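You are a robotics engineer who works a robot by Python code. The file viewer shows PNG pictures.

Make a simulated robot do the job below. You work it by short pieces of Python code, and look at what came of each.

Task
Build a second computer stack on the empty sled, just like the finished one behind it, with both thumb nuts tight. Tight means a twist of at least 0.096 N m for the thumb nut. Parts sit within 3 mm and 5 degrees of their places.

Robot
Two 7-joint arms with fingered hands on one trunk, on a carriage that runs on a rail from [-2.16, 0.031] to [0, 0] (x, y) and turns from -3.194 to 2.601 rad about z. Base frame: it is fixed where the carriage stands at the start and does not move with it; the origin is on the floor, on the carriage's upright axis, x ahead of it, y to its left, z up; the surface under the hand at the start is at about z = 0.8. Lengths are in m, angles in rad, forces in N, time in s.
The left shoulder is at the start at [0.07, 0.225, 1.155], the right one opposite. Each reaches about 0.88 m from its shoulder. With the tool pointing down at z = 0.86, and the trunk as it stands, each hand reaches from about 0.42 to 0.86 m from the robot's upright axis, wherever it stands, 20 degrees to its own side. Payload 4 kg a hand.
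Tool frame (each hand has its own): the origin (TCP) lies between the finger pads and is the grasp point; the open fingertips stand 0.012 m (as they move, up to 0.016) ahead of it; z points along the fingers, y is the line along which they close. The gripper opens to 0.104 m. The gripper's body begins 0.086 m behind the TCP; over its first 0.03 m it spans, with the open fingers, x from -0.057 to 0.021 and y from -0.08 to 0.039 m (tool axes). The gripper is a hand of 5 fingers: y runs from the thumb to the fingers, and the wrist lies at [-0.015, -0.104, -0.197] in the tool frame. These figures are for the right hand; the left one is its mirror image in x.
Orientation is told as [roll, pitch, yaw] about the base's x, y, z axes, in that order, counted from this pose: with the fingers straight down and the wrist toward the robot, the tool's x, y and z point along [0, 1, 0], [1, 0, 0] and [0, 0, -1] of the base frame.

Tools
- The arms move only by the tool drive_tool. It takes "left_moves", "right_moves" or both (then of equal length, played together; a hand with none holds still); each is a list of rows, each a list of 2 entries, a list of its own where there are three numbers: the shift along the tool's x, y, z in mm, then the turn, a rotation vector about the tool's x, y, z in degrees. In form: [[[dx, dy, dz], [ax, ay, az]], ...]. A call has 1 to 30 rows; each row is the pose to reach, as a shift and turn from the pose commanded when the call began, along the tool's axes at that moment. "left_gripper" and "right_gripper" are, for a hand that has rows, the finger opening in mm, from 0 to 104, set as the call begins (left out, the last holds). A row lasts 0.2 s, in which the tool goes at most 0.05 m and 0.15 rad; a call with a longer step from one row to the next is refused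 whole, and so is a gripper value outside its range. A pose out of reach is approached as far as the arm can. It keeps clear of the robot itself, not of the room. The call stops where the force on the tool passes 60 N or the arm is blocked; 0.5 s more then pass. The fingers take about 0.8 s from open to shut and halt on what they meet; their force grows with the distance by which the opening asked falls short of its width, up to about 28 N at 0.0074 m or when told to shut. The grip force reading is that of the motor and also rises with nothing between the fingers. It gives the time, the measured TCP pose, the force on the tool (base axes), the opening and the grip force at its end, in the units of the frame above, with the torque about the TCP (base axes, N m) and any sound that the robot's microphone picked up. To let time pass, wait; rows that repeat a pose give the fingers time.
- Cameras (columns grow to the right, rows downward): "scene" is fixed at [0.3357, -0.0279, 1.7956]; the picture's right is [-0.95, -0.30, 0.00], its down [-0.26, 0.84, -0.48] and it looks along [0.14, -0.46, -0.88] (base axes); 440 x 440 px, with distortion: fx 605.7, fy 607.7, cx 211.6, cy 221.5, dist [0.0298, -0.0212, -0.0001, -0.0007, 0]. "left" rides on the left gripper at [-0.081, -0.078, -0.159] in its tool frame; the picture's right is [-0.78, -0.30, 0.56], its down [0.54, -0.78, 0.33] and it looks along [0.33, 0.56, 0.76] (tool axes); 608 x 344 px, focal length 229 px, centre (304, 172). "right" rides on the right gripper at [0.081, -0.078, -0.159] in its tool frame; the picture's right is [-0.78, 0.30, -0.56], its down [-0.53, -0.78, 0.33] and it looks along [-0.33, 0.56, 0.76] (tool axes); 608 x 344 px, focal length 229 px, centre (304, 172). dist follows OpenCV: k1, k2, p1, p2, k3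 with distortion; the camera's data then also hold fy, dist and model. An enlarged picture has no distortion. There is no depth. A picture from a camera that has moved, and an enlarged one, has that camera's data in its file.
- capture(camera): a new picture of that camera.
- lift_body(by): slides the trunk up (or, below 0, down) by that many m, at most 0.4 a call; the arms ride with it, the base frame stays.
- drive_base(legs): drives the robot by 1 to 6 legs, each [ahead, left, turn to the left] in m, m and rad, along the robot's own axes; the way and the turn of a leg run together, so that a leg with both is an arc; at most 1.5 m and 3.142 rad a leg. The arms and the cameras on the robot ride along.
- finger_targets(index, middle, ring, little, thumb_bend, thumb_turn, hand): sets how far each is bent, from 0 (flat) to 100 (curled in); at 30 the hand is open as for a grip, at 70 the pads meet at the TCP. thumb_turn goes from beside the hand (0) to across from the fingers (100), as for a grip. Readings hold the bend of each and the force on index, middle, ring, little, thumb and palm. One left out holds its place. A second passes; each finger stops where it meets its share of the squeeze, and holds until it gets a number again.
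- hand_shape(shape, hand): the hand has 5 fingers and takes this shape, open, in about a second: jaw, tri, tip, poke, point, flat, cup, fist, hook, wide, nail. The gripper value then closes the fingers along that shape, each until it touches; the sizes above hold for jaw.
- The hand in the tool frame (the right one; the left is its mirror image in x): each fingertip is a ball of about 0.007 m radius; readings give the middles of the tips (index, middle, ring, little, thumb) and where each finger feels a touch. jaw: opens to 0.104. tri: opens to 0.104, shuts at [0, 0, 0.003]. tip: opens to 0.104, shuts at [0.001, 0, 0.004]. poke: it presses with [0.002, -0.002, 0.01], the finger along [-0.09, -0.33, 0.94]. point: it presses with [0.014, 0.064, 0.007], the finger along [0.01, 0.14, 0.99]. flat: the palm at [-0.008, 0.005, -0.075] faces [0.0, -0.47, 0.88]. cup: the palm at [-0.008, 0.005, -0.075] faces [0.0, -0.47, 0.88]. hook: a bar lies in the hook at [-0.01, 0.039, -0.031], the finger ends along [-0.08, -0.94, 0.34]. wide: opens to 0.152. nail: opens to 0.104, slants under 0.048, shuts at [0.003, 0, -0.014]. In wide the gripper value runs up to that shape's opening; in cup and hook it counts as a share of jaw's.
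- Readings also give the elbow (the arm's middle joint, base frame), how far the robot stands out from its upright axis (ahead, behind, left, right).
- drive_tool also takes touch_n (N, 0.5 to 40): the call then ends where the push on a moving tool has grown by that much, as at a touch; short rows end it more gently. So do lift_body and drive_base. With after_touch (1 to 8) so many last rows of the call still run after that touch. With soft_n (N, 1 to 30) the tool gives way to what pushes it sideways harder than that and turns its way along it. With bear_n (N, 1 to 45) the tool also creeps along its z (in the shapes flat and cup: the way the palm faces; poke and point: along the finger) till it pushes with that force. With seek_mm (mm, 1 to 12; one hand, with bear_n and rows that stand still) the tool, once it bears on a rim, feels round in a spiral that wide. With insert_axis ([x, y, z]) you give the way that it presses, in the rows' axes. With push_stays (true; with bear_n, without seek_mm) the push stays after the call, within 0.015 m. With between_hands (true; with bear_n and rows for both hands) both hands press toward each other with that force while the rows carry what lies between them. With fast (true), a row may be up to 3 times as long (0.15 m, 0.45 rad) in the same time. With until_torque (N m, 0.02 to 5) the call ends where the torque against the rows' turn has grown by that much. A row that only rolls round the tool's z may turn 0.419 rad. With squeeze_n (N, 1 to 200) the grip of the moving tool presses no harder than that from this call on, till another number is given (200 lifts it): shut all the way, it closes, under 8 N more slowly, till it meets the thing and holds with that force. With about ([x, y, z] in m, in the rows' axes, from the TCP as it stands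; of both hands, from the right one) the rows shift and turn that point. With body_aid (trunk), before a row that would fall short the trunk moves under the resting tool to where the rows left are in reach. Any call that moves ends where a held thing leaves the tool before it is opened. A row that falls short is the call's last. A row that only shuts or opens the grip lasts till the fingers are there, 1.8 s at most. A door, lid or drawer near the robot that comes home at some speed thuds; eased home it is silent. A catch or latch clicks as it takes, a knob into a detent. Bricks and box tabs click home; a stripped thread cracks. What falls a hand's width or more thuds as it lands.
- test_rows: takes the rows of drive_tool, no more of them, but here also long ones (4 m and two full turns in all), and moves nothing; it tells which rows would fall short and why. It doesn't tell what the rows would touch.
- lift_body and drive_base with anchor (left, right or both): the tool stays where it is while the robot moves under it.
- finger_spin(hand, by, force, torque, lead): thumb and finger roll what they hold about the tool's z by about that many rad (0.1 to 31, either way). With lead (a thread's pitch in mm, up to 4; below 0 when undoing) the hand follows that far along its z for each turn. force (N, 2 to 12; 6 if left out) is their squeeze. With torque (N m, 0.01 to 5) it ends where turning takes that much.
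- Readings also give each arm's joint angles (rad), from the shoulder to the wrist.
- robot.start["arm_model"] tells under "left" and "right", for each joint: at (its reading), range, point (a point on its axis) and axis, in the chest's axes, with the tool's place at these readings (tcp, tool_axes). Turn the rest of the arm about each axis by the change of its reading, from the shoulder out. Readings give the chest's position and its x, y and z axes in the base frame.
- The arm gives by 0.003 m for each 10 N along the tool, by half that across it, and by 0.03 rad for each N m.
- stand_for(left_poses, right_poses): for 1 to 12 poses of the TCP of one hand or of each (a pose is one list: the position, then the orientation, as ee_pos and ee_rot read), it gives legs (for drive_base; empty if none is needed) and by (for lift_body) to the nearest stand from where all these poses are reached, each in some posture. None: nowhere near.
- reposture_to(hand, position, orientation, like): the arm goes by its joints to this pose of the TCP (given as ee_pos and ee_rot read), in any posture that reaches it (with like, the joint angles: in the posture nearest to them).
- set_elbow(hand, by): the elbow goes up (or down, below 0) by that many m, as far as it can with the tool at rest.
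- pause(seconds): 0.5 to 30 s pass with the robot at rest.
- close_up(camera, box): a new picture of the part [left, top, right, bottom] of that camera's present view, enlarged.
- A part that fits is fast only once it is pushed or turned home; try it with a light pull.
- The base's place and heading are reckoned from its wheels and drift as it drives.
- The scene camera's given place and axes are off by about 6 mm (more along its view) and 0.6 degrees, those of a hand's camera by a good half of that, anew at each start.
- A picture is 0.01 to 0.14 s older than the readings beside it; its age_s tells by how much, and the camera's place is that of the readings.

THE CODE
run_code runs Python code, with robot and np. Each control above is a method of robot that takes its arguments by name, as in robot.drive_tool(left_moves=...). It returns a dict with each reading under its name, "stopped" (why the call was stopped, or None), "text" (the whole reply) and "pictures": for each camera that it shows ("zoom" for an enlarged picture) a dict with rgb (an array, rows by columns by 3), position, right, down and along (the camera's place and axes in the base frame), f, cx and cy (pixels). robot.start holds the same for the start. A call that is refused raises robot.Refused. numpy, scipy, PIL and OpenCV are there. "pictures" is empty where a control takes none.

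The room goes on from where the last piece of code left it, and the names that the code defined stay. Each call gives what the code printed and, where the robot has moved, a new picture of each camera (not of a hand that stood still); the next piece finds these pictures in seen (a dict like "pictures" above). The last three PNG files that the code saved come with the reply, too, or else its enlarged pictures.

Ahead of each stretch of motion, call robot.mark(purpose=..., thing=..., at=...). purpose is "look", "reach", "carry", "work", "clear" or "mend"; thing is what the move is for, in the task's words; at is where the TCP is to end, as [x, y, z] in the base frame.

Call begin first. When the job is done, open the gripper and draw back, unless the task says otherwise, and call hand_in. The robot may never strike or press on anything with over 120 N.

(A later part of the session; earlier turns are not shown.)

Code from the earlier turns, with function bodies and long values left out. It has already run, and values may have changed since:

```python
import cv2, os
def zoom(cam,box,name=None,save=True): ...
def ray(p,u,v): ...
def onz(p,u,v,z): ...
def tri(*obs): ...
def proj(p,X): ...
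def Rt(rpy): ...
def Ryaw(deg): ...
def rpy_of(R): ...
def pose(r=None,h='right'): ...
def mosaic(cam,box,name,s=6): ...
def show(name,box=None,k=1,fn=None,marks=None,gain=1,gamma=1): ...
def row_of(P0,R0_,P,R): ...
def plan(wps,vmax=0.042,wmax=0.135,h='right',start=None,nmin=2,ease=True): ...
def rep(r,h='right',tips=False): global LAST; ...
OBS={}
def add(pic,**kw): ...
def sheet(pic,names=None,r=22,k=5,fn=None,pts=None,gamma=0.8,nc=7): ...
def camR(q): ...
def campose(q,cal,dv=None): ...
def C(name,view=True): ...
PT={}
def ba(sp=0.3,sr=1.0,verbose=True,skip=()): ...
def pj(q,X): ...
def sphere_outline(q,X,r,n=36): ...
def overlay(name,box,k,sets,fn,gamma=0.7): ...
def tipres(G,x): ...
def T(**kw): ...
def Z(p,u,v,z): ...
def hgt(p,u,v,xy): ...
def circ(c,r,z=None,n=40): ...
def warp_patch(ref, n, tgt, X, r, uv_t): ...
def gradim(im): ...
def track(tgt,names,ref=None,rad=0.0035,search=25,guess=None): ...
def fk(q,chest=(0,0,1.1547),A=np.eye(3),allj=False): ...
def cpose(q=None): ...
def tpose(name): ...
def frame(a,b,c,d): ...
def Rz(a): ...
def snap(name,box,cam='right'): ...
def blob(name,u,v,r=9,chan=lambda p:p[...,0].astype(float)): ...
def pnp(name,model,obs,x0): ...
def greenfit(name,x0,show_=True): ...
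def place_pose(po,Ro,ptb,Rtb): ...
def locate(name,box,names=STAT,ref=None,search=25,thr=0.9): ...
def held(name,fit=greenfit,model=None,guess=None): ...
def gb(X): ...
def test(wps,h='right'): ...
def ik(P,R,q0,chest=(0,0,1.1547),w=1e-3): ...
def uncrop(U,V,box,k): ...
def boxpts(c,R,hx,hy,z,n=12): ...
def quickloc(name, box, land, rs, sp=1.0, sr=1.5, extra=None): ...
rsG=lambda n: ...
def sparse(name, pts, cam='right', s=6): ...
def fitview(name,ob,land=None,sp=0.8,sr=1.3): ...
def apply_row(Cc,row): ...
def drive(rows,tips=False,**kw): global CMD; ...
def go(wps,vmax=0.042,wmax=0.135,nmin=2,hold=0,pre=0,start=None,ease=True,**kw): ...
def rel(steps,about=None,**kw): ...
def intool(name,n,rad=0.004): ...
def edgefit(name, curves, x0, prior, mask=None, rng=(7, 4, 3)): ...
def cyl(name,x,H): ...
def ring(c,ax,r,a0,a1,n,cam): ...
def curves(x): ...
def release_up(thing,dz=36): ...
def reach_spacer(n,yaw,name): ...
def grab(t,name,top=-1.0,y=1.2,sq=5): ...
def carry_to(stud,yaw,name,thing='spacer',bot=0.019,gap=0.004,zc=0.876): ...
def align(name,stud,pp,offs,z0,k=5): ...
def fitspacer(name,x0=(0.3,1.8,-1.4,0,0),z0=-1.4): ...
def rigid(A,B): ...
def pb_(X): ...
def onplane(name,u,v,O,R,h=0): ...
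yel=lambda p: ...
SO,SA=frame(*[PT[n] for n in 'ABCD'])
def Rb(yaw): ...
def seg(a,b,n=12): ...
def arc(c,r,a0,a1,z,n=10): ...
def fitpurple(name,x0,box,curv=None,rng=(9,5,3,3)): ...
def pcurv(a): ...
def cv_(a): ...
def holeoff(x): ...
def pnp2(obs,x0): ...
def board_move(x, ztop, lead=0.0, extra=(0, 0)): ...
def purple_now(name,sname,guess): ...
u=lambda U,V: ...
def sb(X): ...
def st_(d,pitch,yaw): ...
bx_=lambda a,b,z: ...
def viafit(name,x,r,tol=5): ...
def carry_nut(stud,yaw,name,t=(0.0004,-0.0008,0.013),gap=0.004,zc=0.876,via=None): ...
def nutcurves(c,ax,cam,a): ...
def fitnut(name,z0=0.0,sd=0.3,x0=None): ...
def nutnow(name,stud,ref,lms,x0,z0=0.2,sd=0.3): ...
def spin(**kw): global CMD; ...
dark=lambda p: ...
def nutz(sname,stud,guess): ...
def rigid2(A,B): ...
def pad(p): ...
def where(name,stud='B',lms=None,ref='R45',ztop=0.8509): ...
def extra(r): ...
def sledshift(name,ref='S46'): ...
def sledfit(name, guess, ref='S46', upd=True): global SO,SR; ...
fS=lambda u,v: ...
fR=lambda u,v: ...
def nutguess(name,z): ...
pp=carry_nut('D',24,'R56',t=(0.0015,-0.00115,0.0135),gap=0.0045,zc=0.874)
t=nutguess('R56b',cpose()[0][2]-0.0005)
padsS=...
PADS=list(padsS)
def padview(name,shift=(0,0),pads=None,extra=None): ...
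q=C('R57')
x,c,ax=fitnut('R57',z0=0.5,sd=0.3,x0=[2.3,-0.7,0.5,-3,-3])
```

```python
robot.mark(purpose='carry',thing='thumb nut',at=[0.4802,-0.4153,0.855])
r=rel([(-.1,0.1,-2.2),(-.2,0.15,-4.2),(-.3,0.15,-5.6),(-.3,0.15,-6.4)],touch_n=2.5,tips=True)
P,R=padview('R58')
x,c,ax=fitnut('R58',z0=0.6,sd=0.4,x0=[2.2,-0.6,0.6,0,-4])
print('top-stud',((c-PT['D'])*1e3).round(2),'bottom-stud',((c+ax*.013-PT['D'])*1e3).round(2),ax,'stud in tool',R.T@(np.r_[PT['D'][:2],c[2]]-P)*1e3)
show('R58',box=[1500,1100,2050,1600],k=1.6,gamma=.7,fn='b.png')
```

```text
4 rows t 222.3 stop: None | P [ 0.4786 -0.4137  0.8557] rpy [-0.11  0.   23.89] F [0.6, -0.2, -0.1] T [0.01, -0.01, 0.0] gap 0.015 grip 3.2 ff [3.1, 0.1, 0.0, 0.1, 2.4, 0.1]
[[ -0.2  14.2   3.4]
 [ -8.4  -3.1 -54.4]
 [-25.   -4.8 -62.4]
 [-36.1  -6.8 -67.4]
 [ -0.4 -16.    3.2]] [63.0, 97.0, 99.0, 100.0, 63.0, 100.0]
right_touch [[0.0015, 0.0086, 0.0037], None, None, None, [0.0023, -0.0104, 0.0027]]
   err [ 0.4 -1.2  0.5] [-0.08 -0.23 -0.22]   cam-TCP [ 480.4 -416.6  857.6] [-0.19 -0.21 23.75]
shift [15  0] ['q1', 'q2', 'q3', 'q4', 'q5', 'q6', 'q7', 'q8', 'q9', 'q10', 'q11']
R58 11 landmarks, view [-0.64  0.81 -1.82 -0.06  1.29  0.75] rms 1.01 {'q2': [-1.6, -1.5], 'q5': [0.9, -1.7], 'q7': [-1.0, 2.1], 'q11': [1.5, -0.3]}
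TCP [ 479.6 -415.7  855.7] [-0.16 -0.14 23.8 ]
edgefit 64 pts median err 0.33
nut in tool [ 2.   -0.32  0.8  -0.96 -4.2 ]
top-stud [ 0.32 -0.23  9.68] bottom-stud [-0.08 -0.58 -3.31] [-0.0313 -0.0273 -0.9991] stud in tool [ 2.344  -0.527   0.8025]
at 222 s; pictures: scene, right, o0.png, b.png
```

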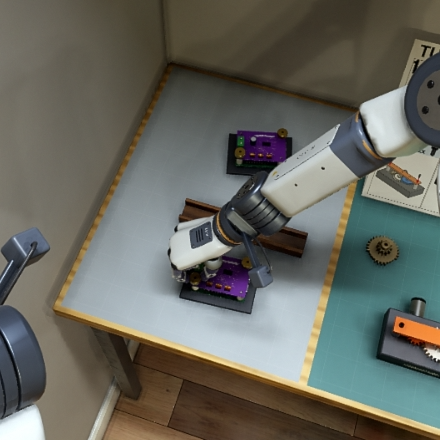

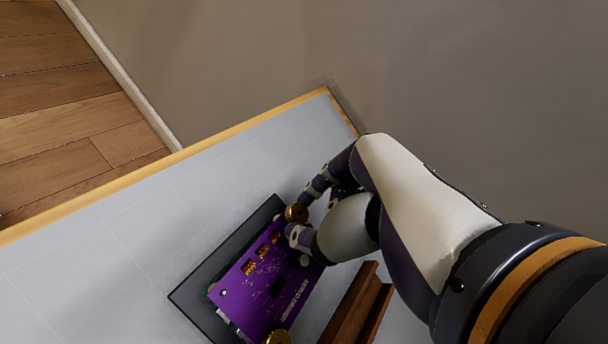

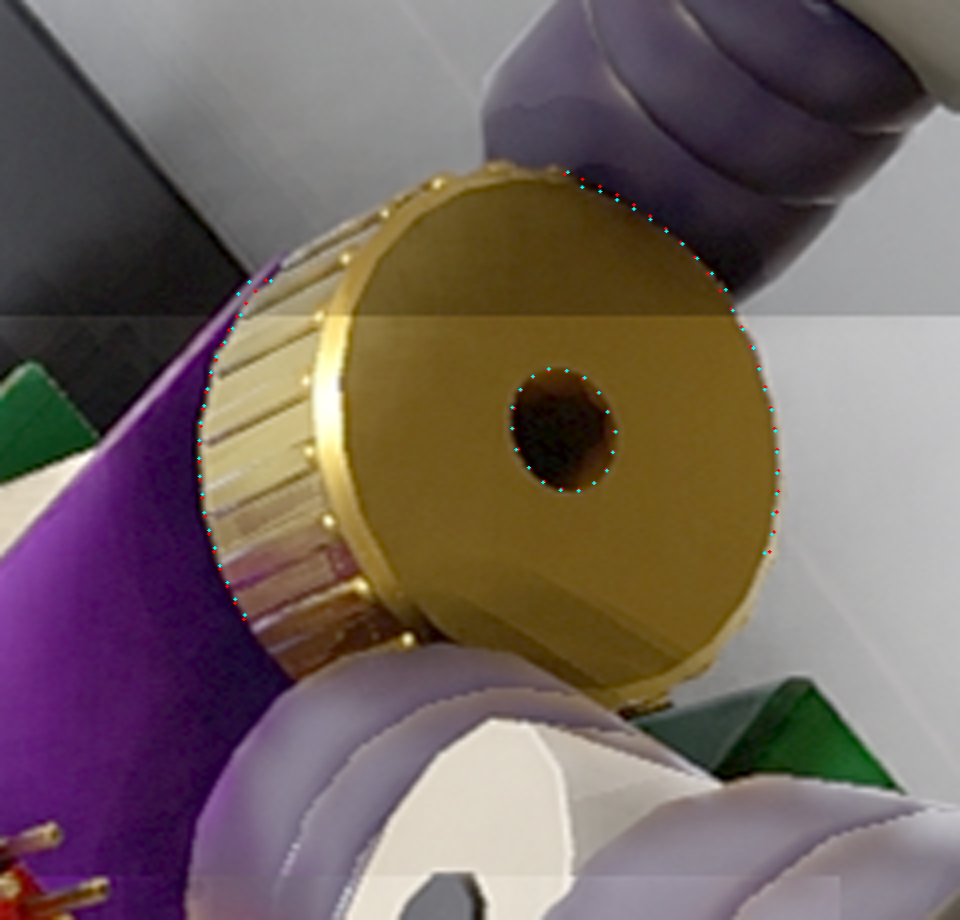

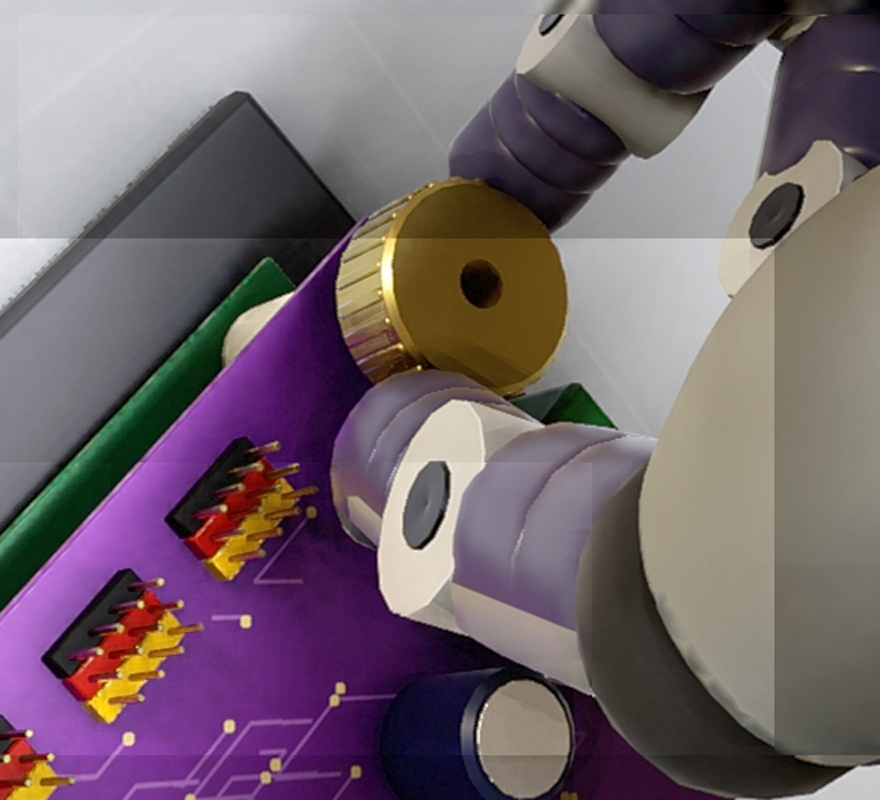

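```python
robot.mark(purpose='work',thing='thumb nut',at=[0.4785,-0.4136,0.855])
r=drive([[[0,0,0.2],[0,0,0]],[[0,0,0.4],[0,0,0]],[[0.9,0,0.6],[0,0,2.5]],[[0.9,0,0.6],[0,0,2.5]]],grip=26,tips=True)
P,R=padview('R59')
t=R.T@(np.r_[PT['D'][:2],.8542]-P)*1e3;print('stud in tool',t)
x,c,ax=fitnut('R59',z0=t[2],sd=0.6,x0=[t[0],t[1],t[2],0,-2])
print('top-stud',((c-PT['D'])*1e3).round(2),'bottom-stud',((c+ax*.013-PT['D'])*1e3).round(2),ax)
snap('S59',[178,262,212,296],'scene');show('S59',k=3,fn='a.png')
```

```text
4 rows t 224.0 stop: None | P [ 0.4783 -0.4132  0.8557] rpy [ 0.06  0.06 21.66] F [0.6, -0.2, -0.4] T [-0.01, 0.01, -0.01] gap 0.0264 grip 0.2 ff [0.1, 0.0, 0.1, 0.1, 0.0, 0.0]
[[ -0.1  19.2   4.2]
 [ -9.1  -4.4 -47.5]
 [-25.5  -7.1 -56.6]
 [-36.3  -7.4 -61.6]
 [  0.1 -21.6   2.8]] [59.0, 93.0, 95.0, 96.0, 59.0, 100.0]
   err [-0.5 -0.4  0.3] [-0.08 -0.05  0.06]   cam-TCP [ 478.8 -414.8  856.6] [-0.15 -0.08 21.49]
shift [-1  0] ['q2', 'q3', 'q4', 'q5', 'q6', 'q7', 'q8', 'q9', 'q10', 'q11']
R59 10 landmarks, view [ 0.38 -0.28 -0.62 -0.35  0.33  0.34] rms 0.92 {'q2': [-1.7, -0.8], 'q5': [0.9, -1.7], 'q7': [-0.9, 2.1]}
TCP [ 479.2 -415.1  856. ] [-0.16 -0.06 21.51]
stud in tool [ 1.6088 -0.392   1.7788]
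edgefit 64 pts median err 0.29
nut in tool [ 1.2  -0.29  2.42  5.51 -0.26]
top-stud [ 0.25 -0.35  8.36] bottom-stud [-0.02  0.28 -4.62] [-0.0207  0.048  -0.9986]
at 224 s; pictures: scene, right, o0.png, a.png
```

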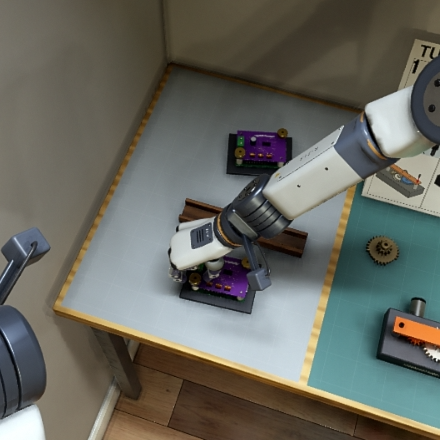

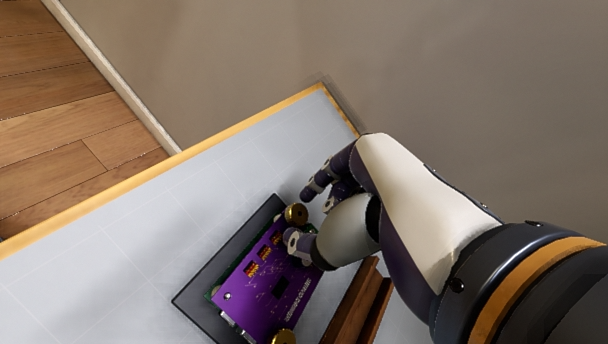

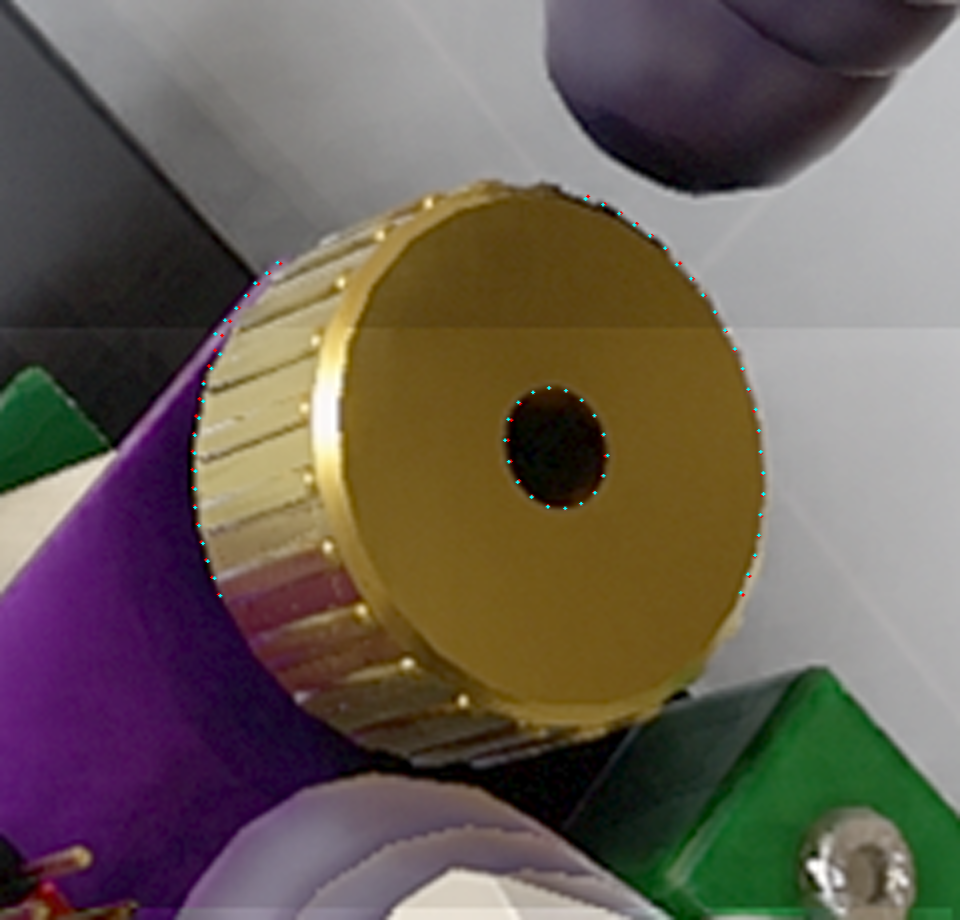

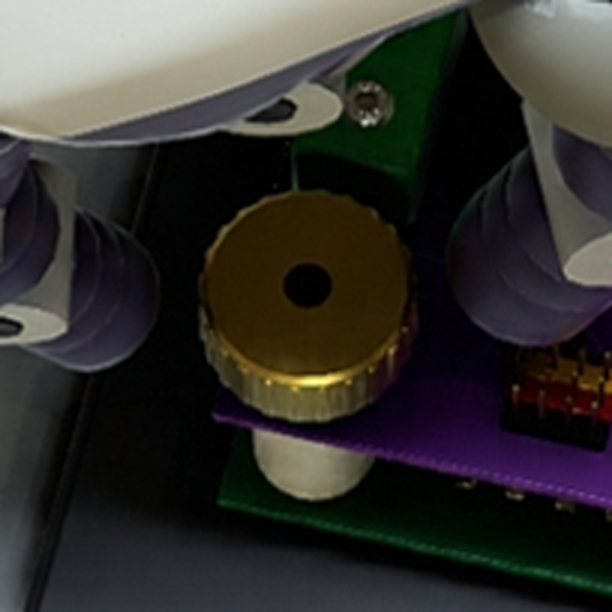

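```python
print(nutz('S59','D',(102,95)))
r=drive([[[0.9,-0.2,1.2],[0,0,0]]]*2)
P,R=padview('R60')
t=R.T@(np.r_[PT['D'][:2],.8540]-P)*1e3;print('stud in tool',t)
x,c,ax=fitnut('R60',z0=t[2],sd=0.6,x0=[t[0],t[1],t[2],3,0])
print('top-stud',((c-PT['D'])*1e3).round(2),'bottom-stud',((c+ax*.013-PT['D'])*1e3).round(2),ax)
```

```text
S59 [102.2   94.66] nut top z 854.2 miss 0.0
(array([102.1989,  94.6613]), np.float64(854.2))
2 rows t 224.4 stop: None | P [ 0.4788 -0.4121  0.8554] rpy [ 0.06  0.06 21.66] F [0.3, -0.2, 0.5] T [0.02, 0.05, -0.04] gap 0.0264 grip 0.0 ff [0.0, 0.0, 0.0, 0.0, 0.5, 0.0]
right_touch [None, None, None, None, [0.0027, -0.02, 0.0089]]
   err [ 0.6 -0.7  0.4] [-0.11  0.03  0.21]   cam-TCP [ 479.4 -414.7  855.2] [-0.16 -0.   21.66]
shift [ 0 -3] ['q2', 'q3', 'q4', 'q5', 'q6', 'q7', 'q8', 'q9', 'q10', 'q11']
R60 10 landmarks, view [-0.05 -0.17 -0.25 -0.35  0.4  -0.27] rms 0.94 {'q2': [-1.6, -0.9], 'q5': [0.7, -1.8], 'q7': [-1.1, 2.1]}
TCP [ 479.2 -415.   855. ] [-0.17  0.03 21.64]
stud in tool [ 1.5148 -0.501   0.9498]
edgefit 64 pts median err 0.27
nut in tool [ 1.19 -0.41  1.39  5.23 -0.39]
top-stud [ 0.21 -0.27  8.37] bottom-stud [-0.08  0.31 -4.62] [-0.0222  0.0441 -0.9988]
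at 224 s; pictures: scene, o0.png
```

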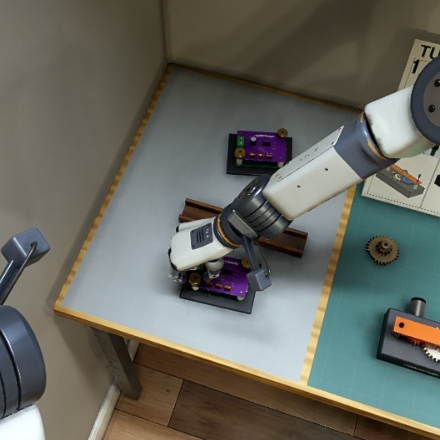

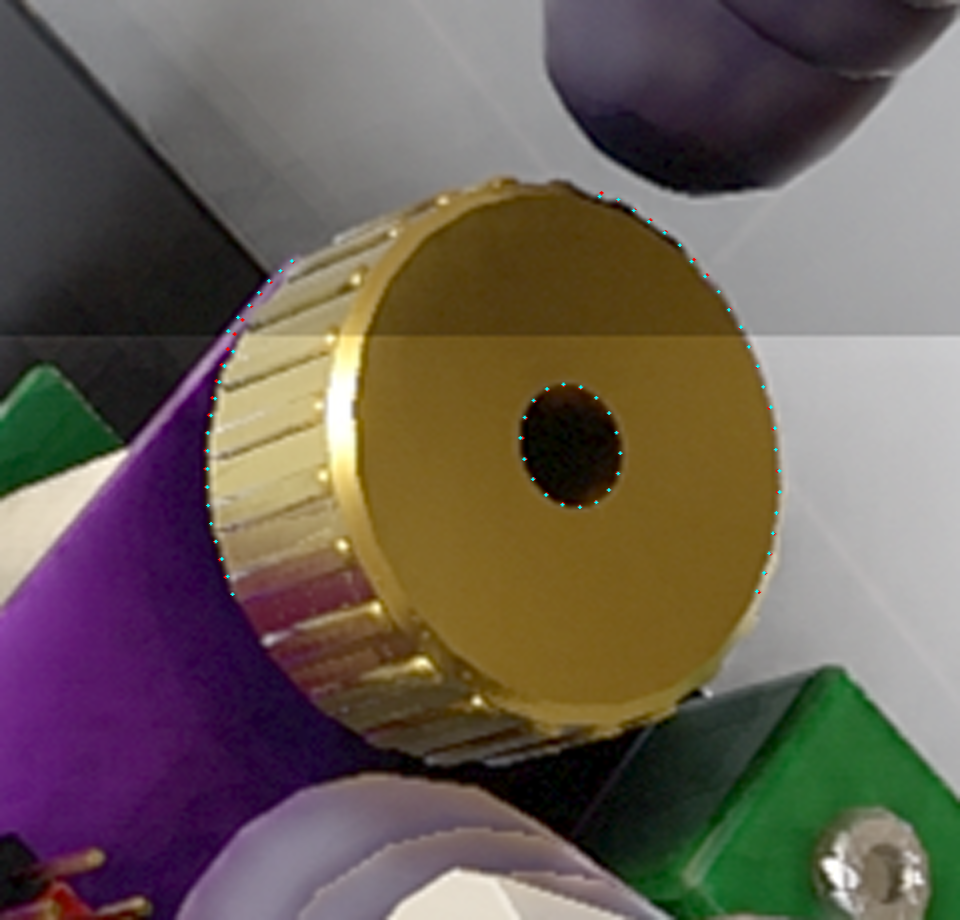

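```python
r=spin(by=8.5,force=4)
snap('S61',[178,262,212,296],'scene');show('S61',k=3,fn='a.png')
print(nutz('S61','D',(102,96)))
P,R=padview('R61')
print('stud in tool',R.T@(np.r_[PT['D'][:2],.853]-P)*1e3)
show('R61',box=[1500,1100,2050,1600],k=1.6,gamma=.7,fn='b.png')
```

```text
t 250.8 stop: None | P [ 0.4792 -0.4125  0.8553] rpy [-0.06  0.06 21.77] F [0.3, -1.8, 0.7] T [-0.08, -0.02, 0.08] gap 0.024 grip 0.1 ff [0.1, 0.1, 0.0, 0.0, 2.0, 0.1]
[[  0.2  18.6   4.1]
 [ -8.6  -3.1 -47.9]
 [-25.5  -7.1 -56.6]
 [-37.1  -8.2 -61.5]
 [ -4.  -21.8   2.1]] [61.0, 93.0, 95.0, 96.0, 58.0, 100.0]
right_touch [None, None, None, None, [-0.0012, -0.0234, 0.0112]]
['fingers rolled: 7.505', 'strokes: 12']
{'stopped': None, 'time_s': 250.8, 'fingers rolled': 7.505, 'strokes': 12}
[ 0.4798 -0.415   0.8551] [-0.2393  0.0045 21.753 ]
Traceback (most recent call last):
  File "code128", line 3, in <module>
    print(nutz('S61','D',(102,96)))
          ~~~~^^^^^^^^^^^^^^^^^^^^
  File "code100", line 4, in nutz
    uv=blob(sname,*guess,r=12,chan=dark);z,e=hgt(sname,*uv,PT[stud]);print(sname,uv.round(2),'nut top z',z,'miss',e);return uv,z
                                             ~~~^^^^^^^^^^^^^^^^^^^^
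TypeError: Value after * must be an iterable, not NoneType
at 251 s; pictures: scene, a.png
```

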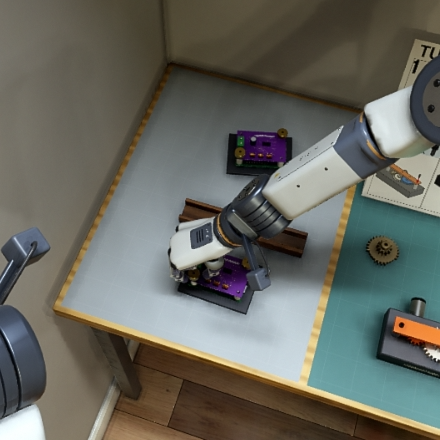

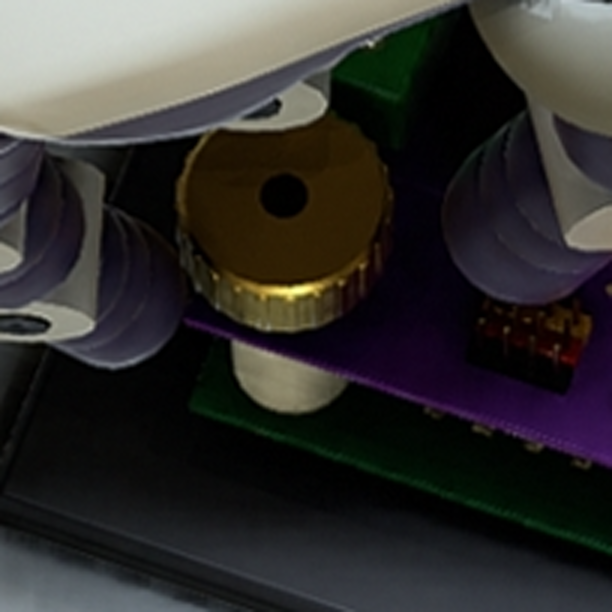

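```python
snap('S62',[168,236,266,322],'scene');show('S62',k=2,fn='a.png')
sparse('R62',[cpose()[0],PT['q1'],PT['q3'],PT['q6'],PT['q9'],PT['C'],PT['q11'],PT['q8'],PT['nB'],PT['e3']])
show('R62',box=[1150,1050,2150,2064],k=1.1,gamma=.7,fn='b.png')
```

```text
at 251 s; pictures: a.png, b.png
```

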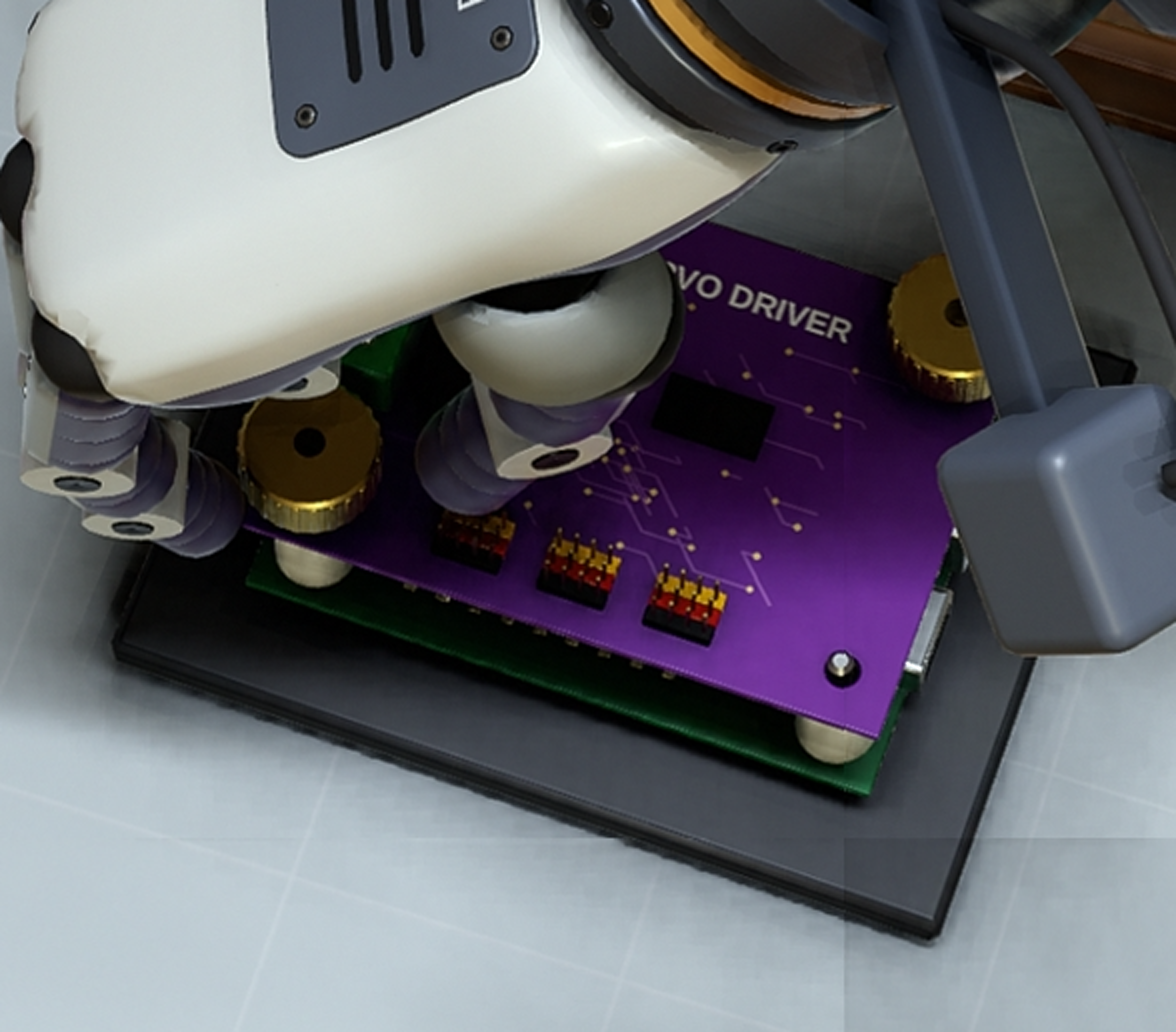

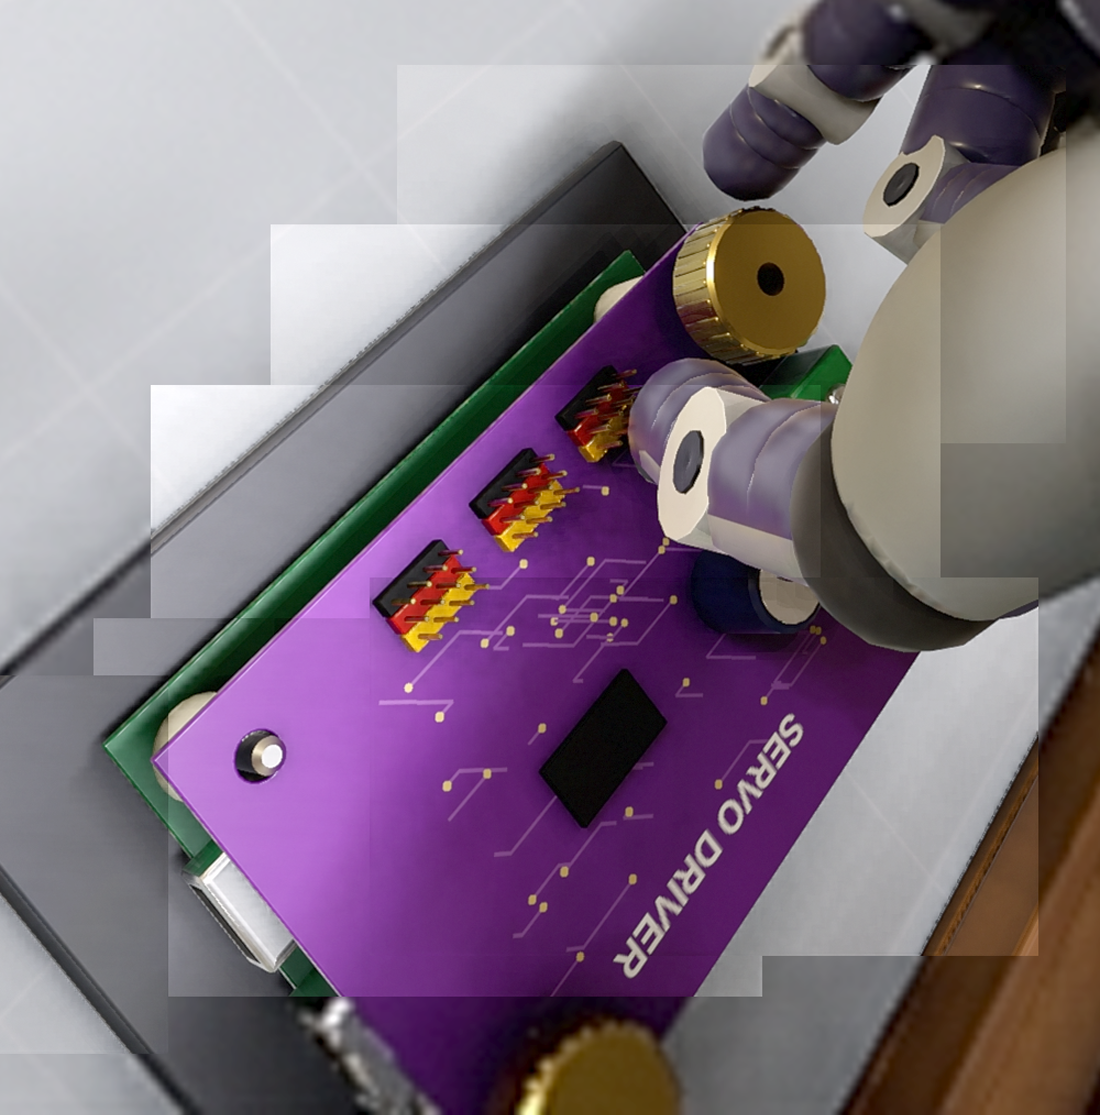

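```python
PADL={n:SR.T@(PT[n]-SO) for n in PADS}   # pads in the sled frame, as in S51
STUDL={n:SR.T@(PT[n]-SO) for n in ['A','B','C','D','nB','e1','e2','e3','e4','e5','e6']}
g={'q3':(620,545),'q4':(749,589),'q5':(757,556),'q6':(796,527),'q7':(725,473),'q10':(587,491),'q11':(692,306),'q2':(528,505)}
cur={}
for n,(a,b) in g.items():
    uv=blob('S62',a/2,b/2,r=4,chan=pad)
    if uv is not None: cur[n]=Z('S62',*uv,0.8374)
tb,Rb_=rigid2([PADL[n] for n in cur],[cur[n] for n in cur]);print('board',tb)
for n in PADS: PT[n]=Rb_@PADL[n]+tb
P,R=padview('R62')
# studs by triangulation
sC=blob('S62',841/2,661/2,r=6,chan=pad);rC=blob('R62',1150+271/1.1,1050+756/1.1,r=14,chan=pad)
sD=blob('S62',309/2,442/2,r=12,chan=dark);rD=blob('R62',1150+770/1.1,1050+279/1.1,r=24,chan=dark)
XC=tri((C('S62'),*(sC+.5)),(C('R62'),*(rC+.5)));XD=tri((C('S62'),*(sD+.5)),(C('R62'),*(rD+.5)));print(XC,XD)
def setsled(t,Rm):
    global SO,SR
    SO,SR=t,Rm
    for n in STUDL: PT[n]=Rm@STUDL[n]+t
    print('sled centre',(SO*1e3).round(1),'angle',np.degrees(np.arctan2(Rm[1,0],Rm[0,0])).round(2),'moved',np.linalg.norm(SO[:2]-[0.4545,-0.4445])*1e3,{n:(PT[n]*1e3).round(1).tolist() for n in 'BD'})
setsled(*rigid2([STUDL['C'],STUDL['D']],[Z('S62',*sC,.8395),Z('S62',*sD,XD[0][2])]))
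print('nut D top',hgt('S62',*sD,PT['D']),hgt('R62',*rD,PT['D']))
print('stud in tool',R.T@(np.r_[PT['D'][:2],XD[0][2]]-P)*1e3)
for nm,v in [('touch',[-1.2,-23.4,11.2]),('thumb',[-4,-21.8,2.1])]: print(nm,(Rb_.T@(P+R@np.array(v)*1e-3-tb)*1e3).round(1))
```

```text
rot -2.28 res [[0.19, 0.05], [-0.03, -0.13], [0.28, 0.02], [0.17, -0.14], [-0.12, -0.05], [-0.05, 0.02], [-0.29, -0.13], [-0.14, 0.34]]
board [ 0.4421 -0.4456  0.    ]
shift [ 1 -2] ['q2', 'q3', 'q4', 'q5', 'q6', 'q7', 'q8', 'q9', 'q10', 'q11']
R62 10 landmarks, view [-0.14 -0.26 -0.26 -0.32  0.66  1.14] rms 0.93 {'q2': [-1.8, -1.0], 'q7': [-1.2, 2.0]}
TCP [ 479.6 -415.2  854.8] [-0.24  0.05 21.82]
(array([ 0.4033, -0.4182,  0.8396]), [0.04, 0.04]) (array([ 0.4833, -0.4223,  0.8528]), [0.08, 0.08])
rot -3.02 res [[0.15, -0.01], [-0.15, 0.01]]
sled centre [ 441.9 -446.2    0. ] angle -3.02 moved 12.688410214455255 {'B': [400.6, -470.0, 845.2], 'D': [483.2, -422.4, 845.2]}
nut D top (np.float64(852.9), np.float64(0.1)) (np.float64(852.8), np.float64(0.2))
stud in tool [-8.0007  0.6784  2.0508]
touch [ 15.4  21.1 843.6]
thumb [ 18.   19.2 852.8]
at 251 s; pictures: 1065_zoom.png, 1066_zoom.png, 1067_zoom.png
```

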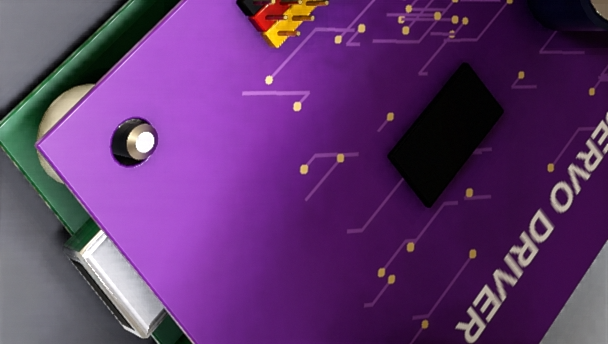

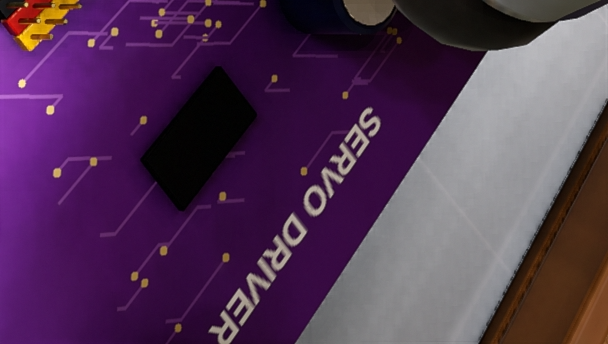

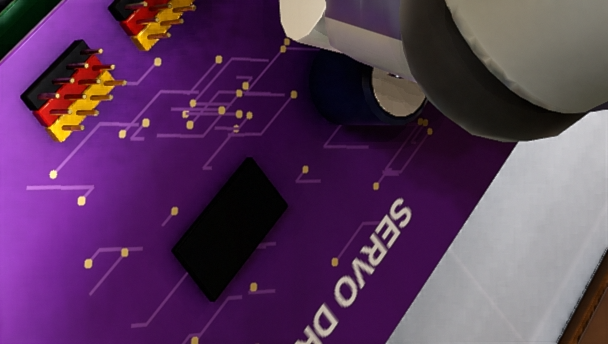

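```python
robot.mark(purpose='mend',thing='thumb nut',at=[0.4832,-0.4224,0.868])
r=rel([(0.5,-1.2,1.5),(0.8,-2,8),(1.2,-3,15)],tips=True)
D=PT['D'];Rs=Ryaw(55)
tg=np.r_[D[:2],0.8675]-Rs@[0.0012,0.0008,0]
r=go([(tg,Rs)],grip=3,squeeze_n=12,hold=1,tips=True)
P,R=padview('R63',pads=['q1','q2','q3','q4','q5','q6','q7','q8','q9','q10','q11'])
print('nut top in tool',R.T@(np.r_[D[:2],.85285]-P)*1e3)
show('R63',box=[1500,1050,2100,1600],k=1.6,gamma=.7,fn='b.png',marks=pj(C('R63'),np.r_[D[:2],.85285]))
snap('S63',[168,236,266,322],'scene');show('S63',k=2,fn='a.png')
```

```text
3 rows t 251.9 stop: None | P [ 0.4797 -0.4143  0.8675] rpy [ 0.06  0.06 21.77] F [-0.2, -0.7, 0.7] T [-0.04, 0.02, 0.01] gap 0.0223 grip 0.0 ff [0.1, 0.0, 0.1, 0.0, 0.0, 0.1]
[[ -0.5  19.4   3.7]
 [ -8.8  -3.9 -46.3]
 [-25.5  -7.1 -56.6]
 [-37.1  -8.2 -61.5]
 [  0.8 -21.6   3.2]] [60.0, 93.0, 95.0, 96.0, 61.0, 100.0]
   err [-1.7  1.7 -1.6] [ 0.08 -0.04 -0.22]   cam-TCP [ 478.8 -416.9  868.8] [-0.18 -0.06 21.53]
7 rows t 253.6 stop: None | P [ 0.4828 -0.4214  0.8658] rpy [ 0.11 -0.11 54.77] F [-0.2, 1.0, -0.3] T [-0.01, 0.01, -0.02] gap 0.0042 grip 0.1 ff [0.2, 0.0, 0.0, 0.0, 0.0, 0.0]
[[  2.3   8.6   4. ]
 [ -8.8  -3.9 -46.3]
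 [-25.5  -7.1 -56.6]
 [-37.1  -8.2 -61.5]
 [  0.1 -10.1   3. ]] [69.0, 93.0, 95.0, 96.0, 69.0, 100.0]
   err [-1.   0.8 -0.6] [ 0.01 -0.15 -0.17]   cam-TCP [ 482.5 -423.4  867.2] [-0.12 -0.1  54.83]
shift [-1  1] ['q1', 'q2', 'q3', 'q4', 'q5', 'q6', 'q7', 'q8', 'q9', 'q10', 'q11']
R63 11 landmarks, view [ 0.52  0.   -0.93 -0.14  0.34  1.97] rms 0.94 {'q2': [-0.7, -2.0], 'q5': [1.9, -0.5], 'q7': [-1.8, 0.7]}
TCP [ 482.9 -423.2  866.2] [-0.11 -0.08 54.94]
nut top in tool [ 0.1937  0.7724 13.3777]
at 254 s; pictures: scene, right, b.png, a.png
```

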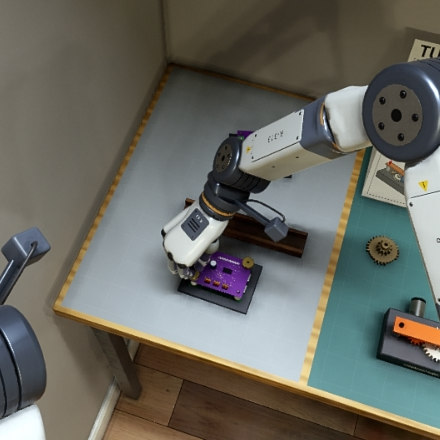

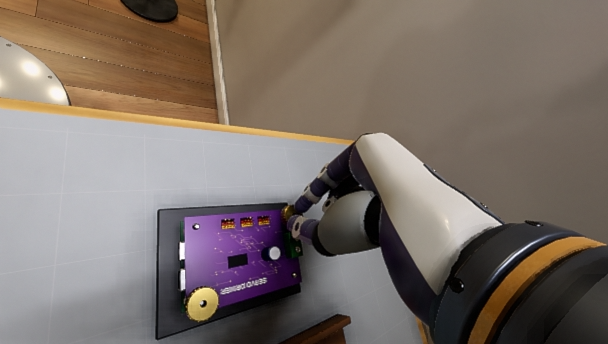

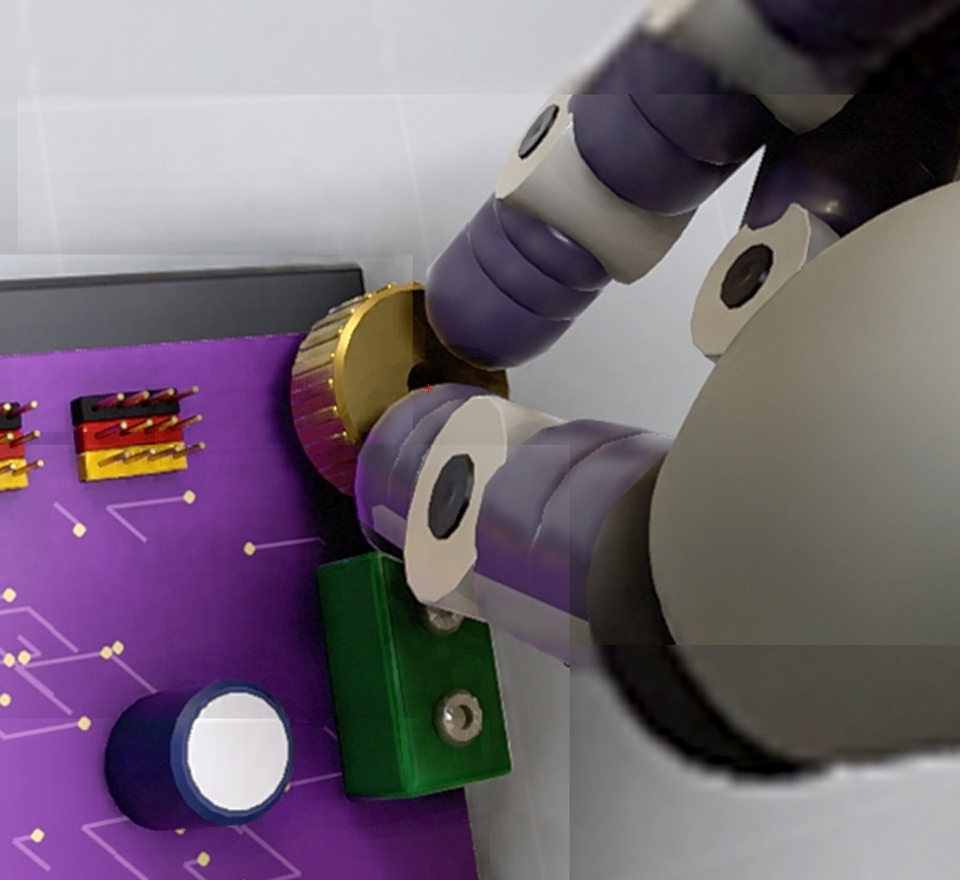

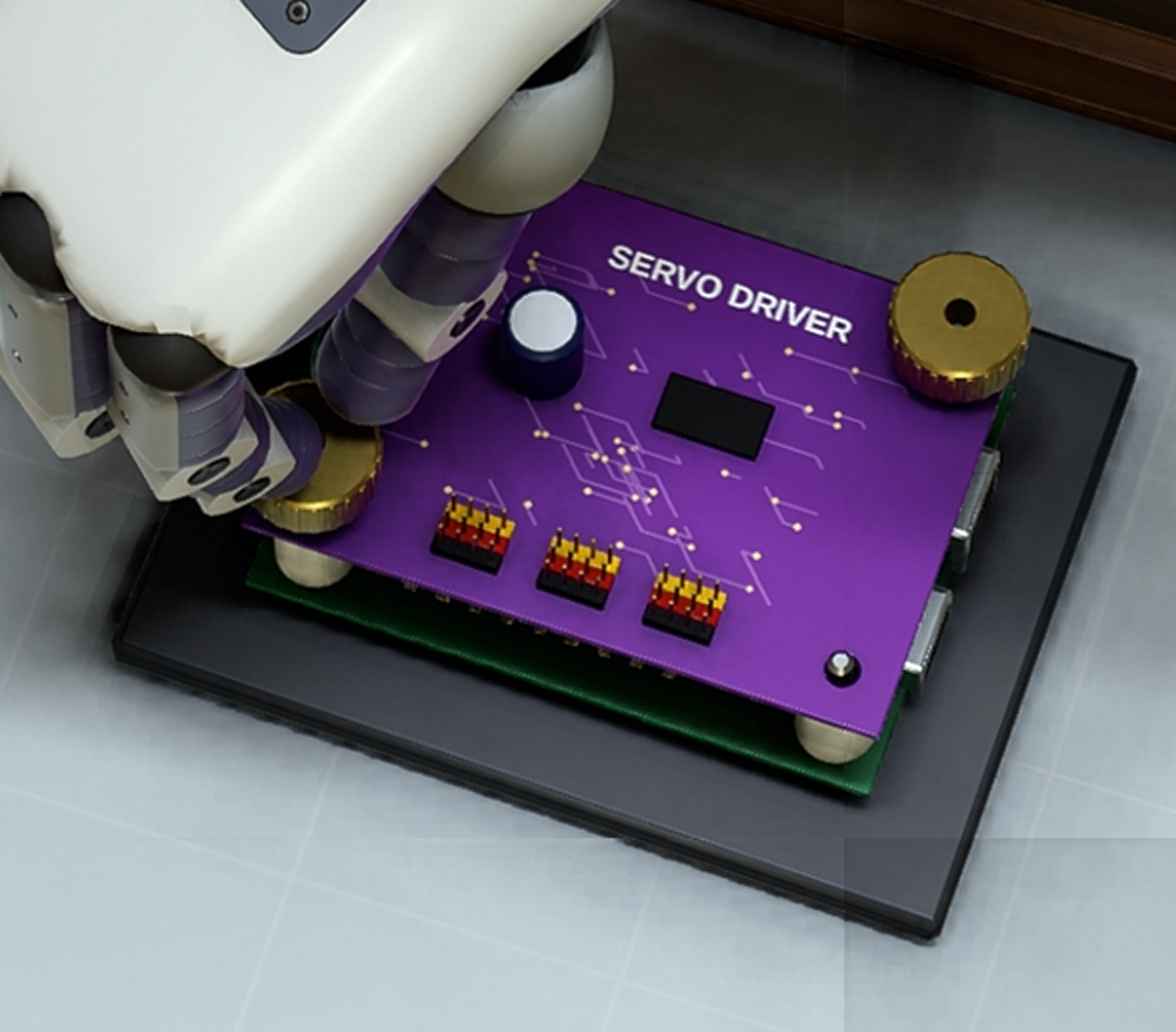

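```python
robot.mark(purpose='work',thing='thumb nut',at=[0.4832,-0.4224,0.8645])
print(robot.test_rows(right_moves=[[[0,0,0],[0,0,a]] for a in (30,60,90,120,140,160)])['text'].split('\n')[:3])
r=drive([[[-0.7,0.6,0],[0,0,0]]]*2+[[[-0.7,0.6,0],[0,0,0]]]*3,grip=0,squeeze_n=8,bear_n=7,push_stays=True,tips=True)
extra(r)
P,R=padview('R64')
print('nut top in tool',R.T@(np.r_[D[:2],.85285]-P)*1e3)
show('R64',box=[1600,1130,1950,1450],k=3,gamma=.7,fn='b.png',marks=pj(C('R64'),np.r_[D[:2],.85285]))
```

```text
['every row is in reach', 'right fingertips at the last pose, as now bent (base frame): [[0.482, -0.429, 0.863], [0.475, -0.415, 0.914], [0.461, -0.408, 0.923], [0.449, -0.404, 0.929], [0.485, -0.412, 0.864]]']
5 rows t 254.8 stop: None | P [ 0.4834 -0.421   0.8648] rpy [ 0.   -0.17 54.66] F [-0.7, 0.8, 6.0] T [-0.01, 0.02, 0.02] gap 0.0 grip 5.6 ff [5.7, 0.0, 0.1, 0.1, 6.9, 0.0]
[[  0.8   5.6   5.2]
 [ -8.8  -3.8 -52.7]
 [-24.4  -7.8 -61.3]
 [-36.9  -6.9 -65.9]
 [  0.7  -6.8   4. ]] [68.0, 97.0, 99.0, 100.0, 70.0, 100.0]
right_touch [[0.0014, 0.0065, 0.0095], None, None, None, [0.0014, -0.0081, 0.0099]]
   cam-TCP [ 483.7 -423.7  865.7] [-0.12 -0.18 54.71]
['right_contact_force: [-0.7, 0.8, 6.0]', 'right_mean force: [-0.9, -0.74, 6.6]', 'right_still pressing with: 7', 'right_torque: [-0.01, 0.02, 0.02]', 'right_touch: [[0.0014, 0.0065, 0.0095], -, -, -, [0.0014, -0.0081, 0.0099]]', "right joints allow a turn about the tool's z of: [3.665, -6.283]"]
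shift [ 1 14] ['q1', 'q2', 'q3', 'q4', 'q5', 'q6', 'q7', 'q8', 'q9', 'q10', 'q11', 'q12']
R64 12 landmarks, view [ 0.47  1.59 -0.75  0.41  0.12  2.78] rms 0.99 {'q1': [-1.5, -0.2], 'q2': [-0.9, -1.8], 'q5': [2.0, -0.4], 'q7': [-2.0, 0.7], 'q12': [1.7, -0.7]}
TCP [ 484.1 -421.7  865. ] [-0.1  -0.2  54.87]
nut top in tool [ 0.3853 -1.1379 12.1042]
at 255 s; pictures: scene, right, b.png
```

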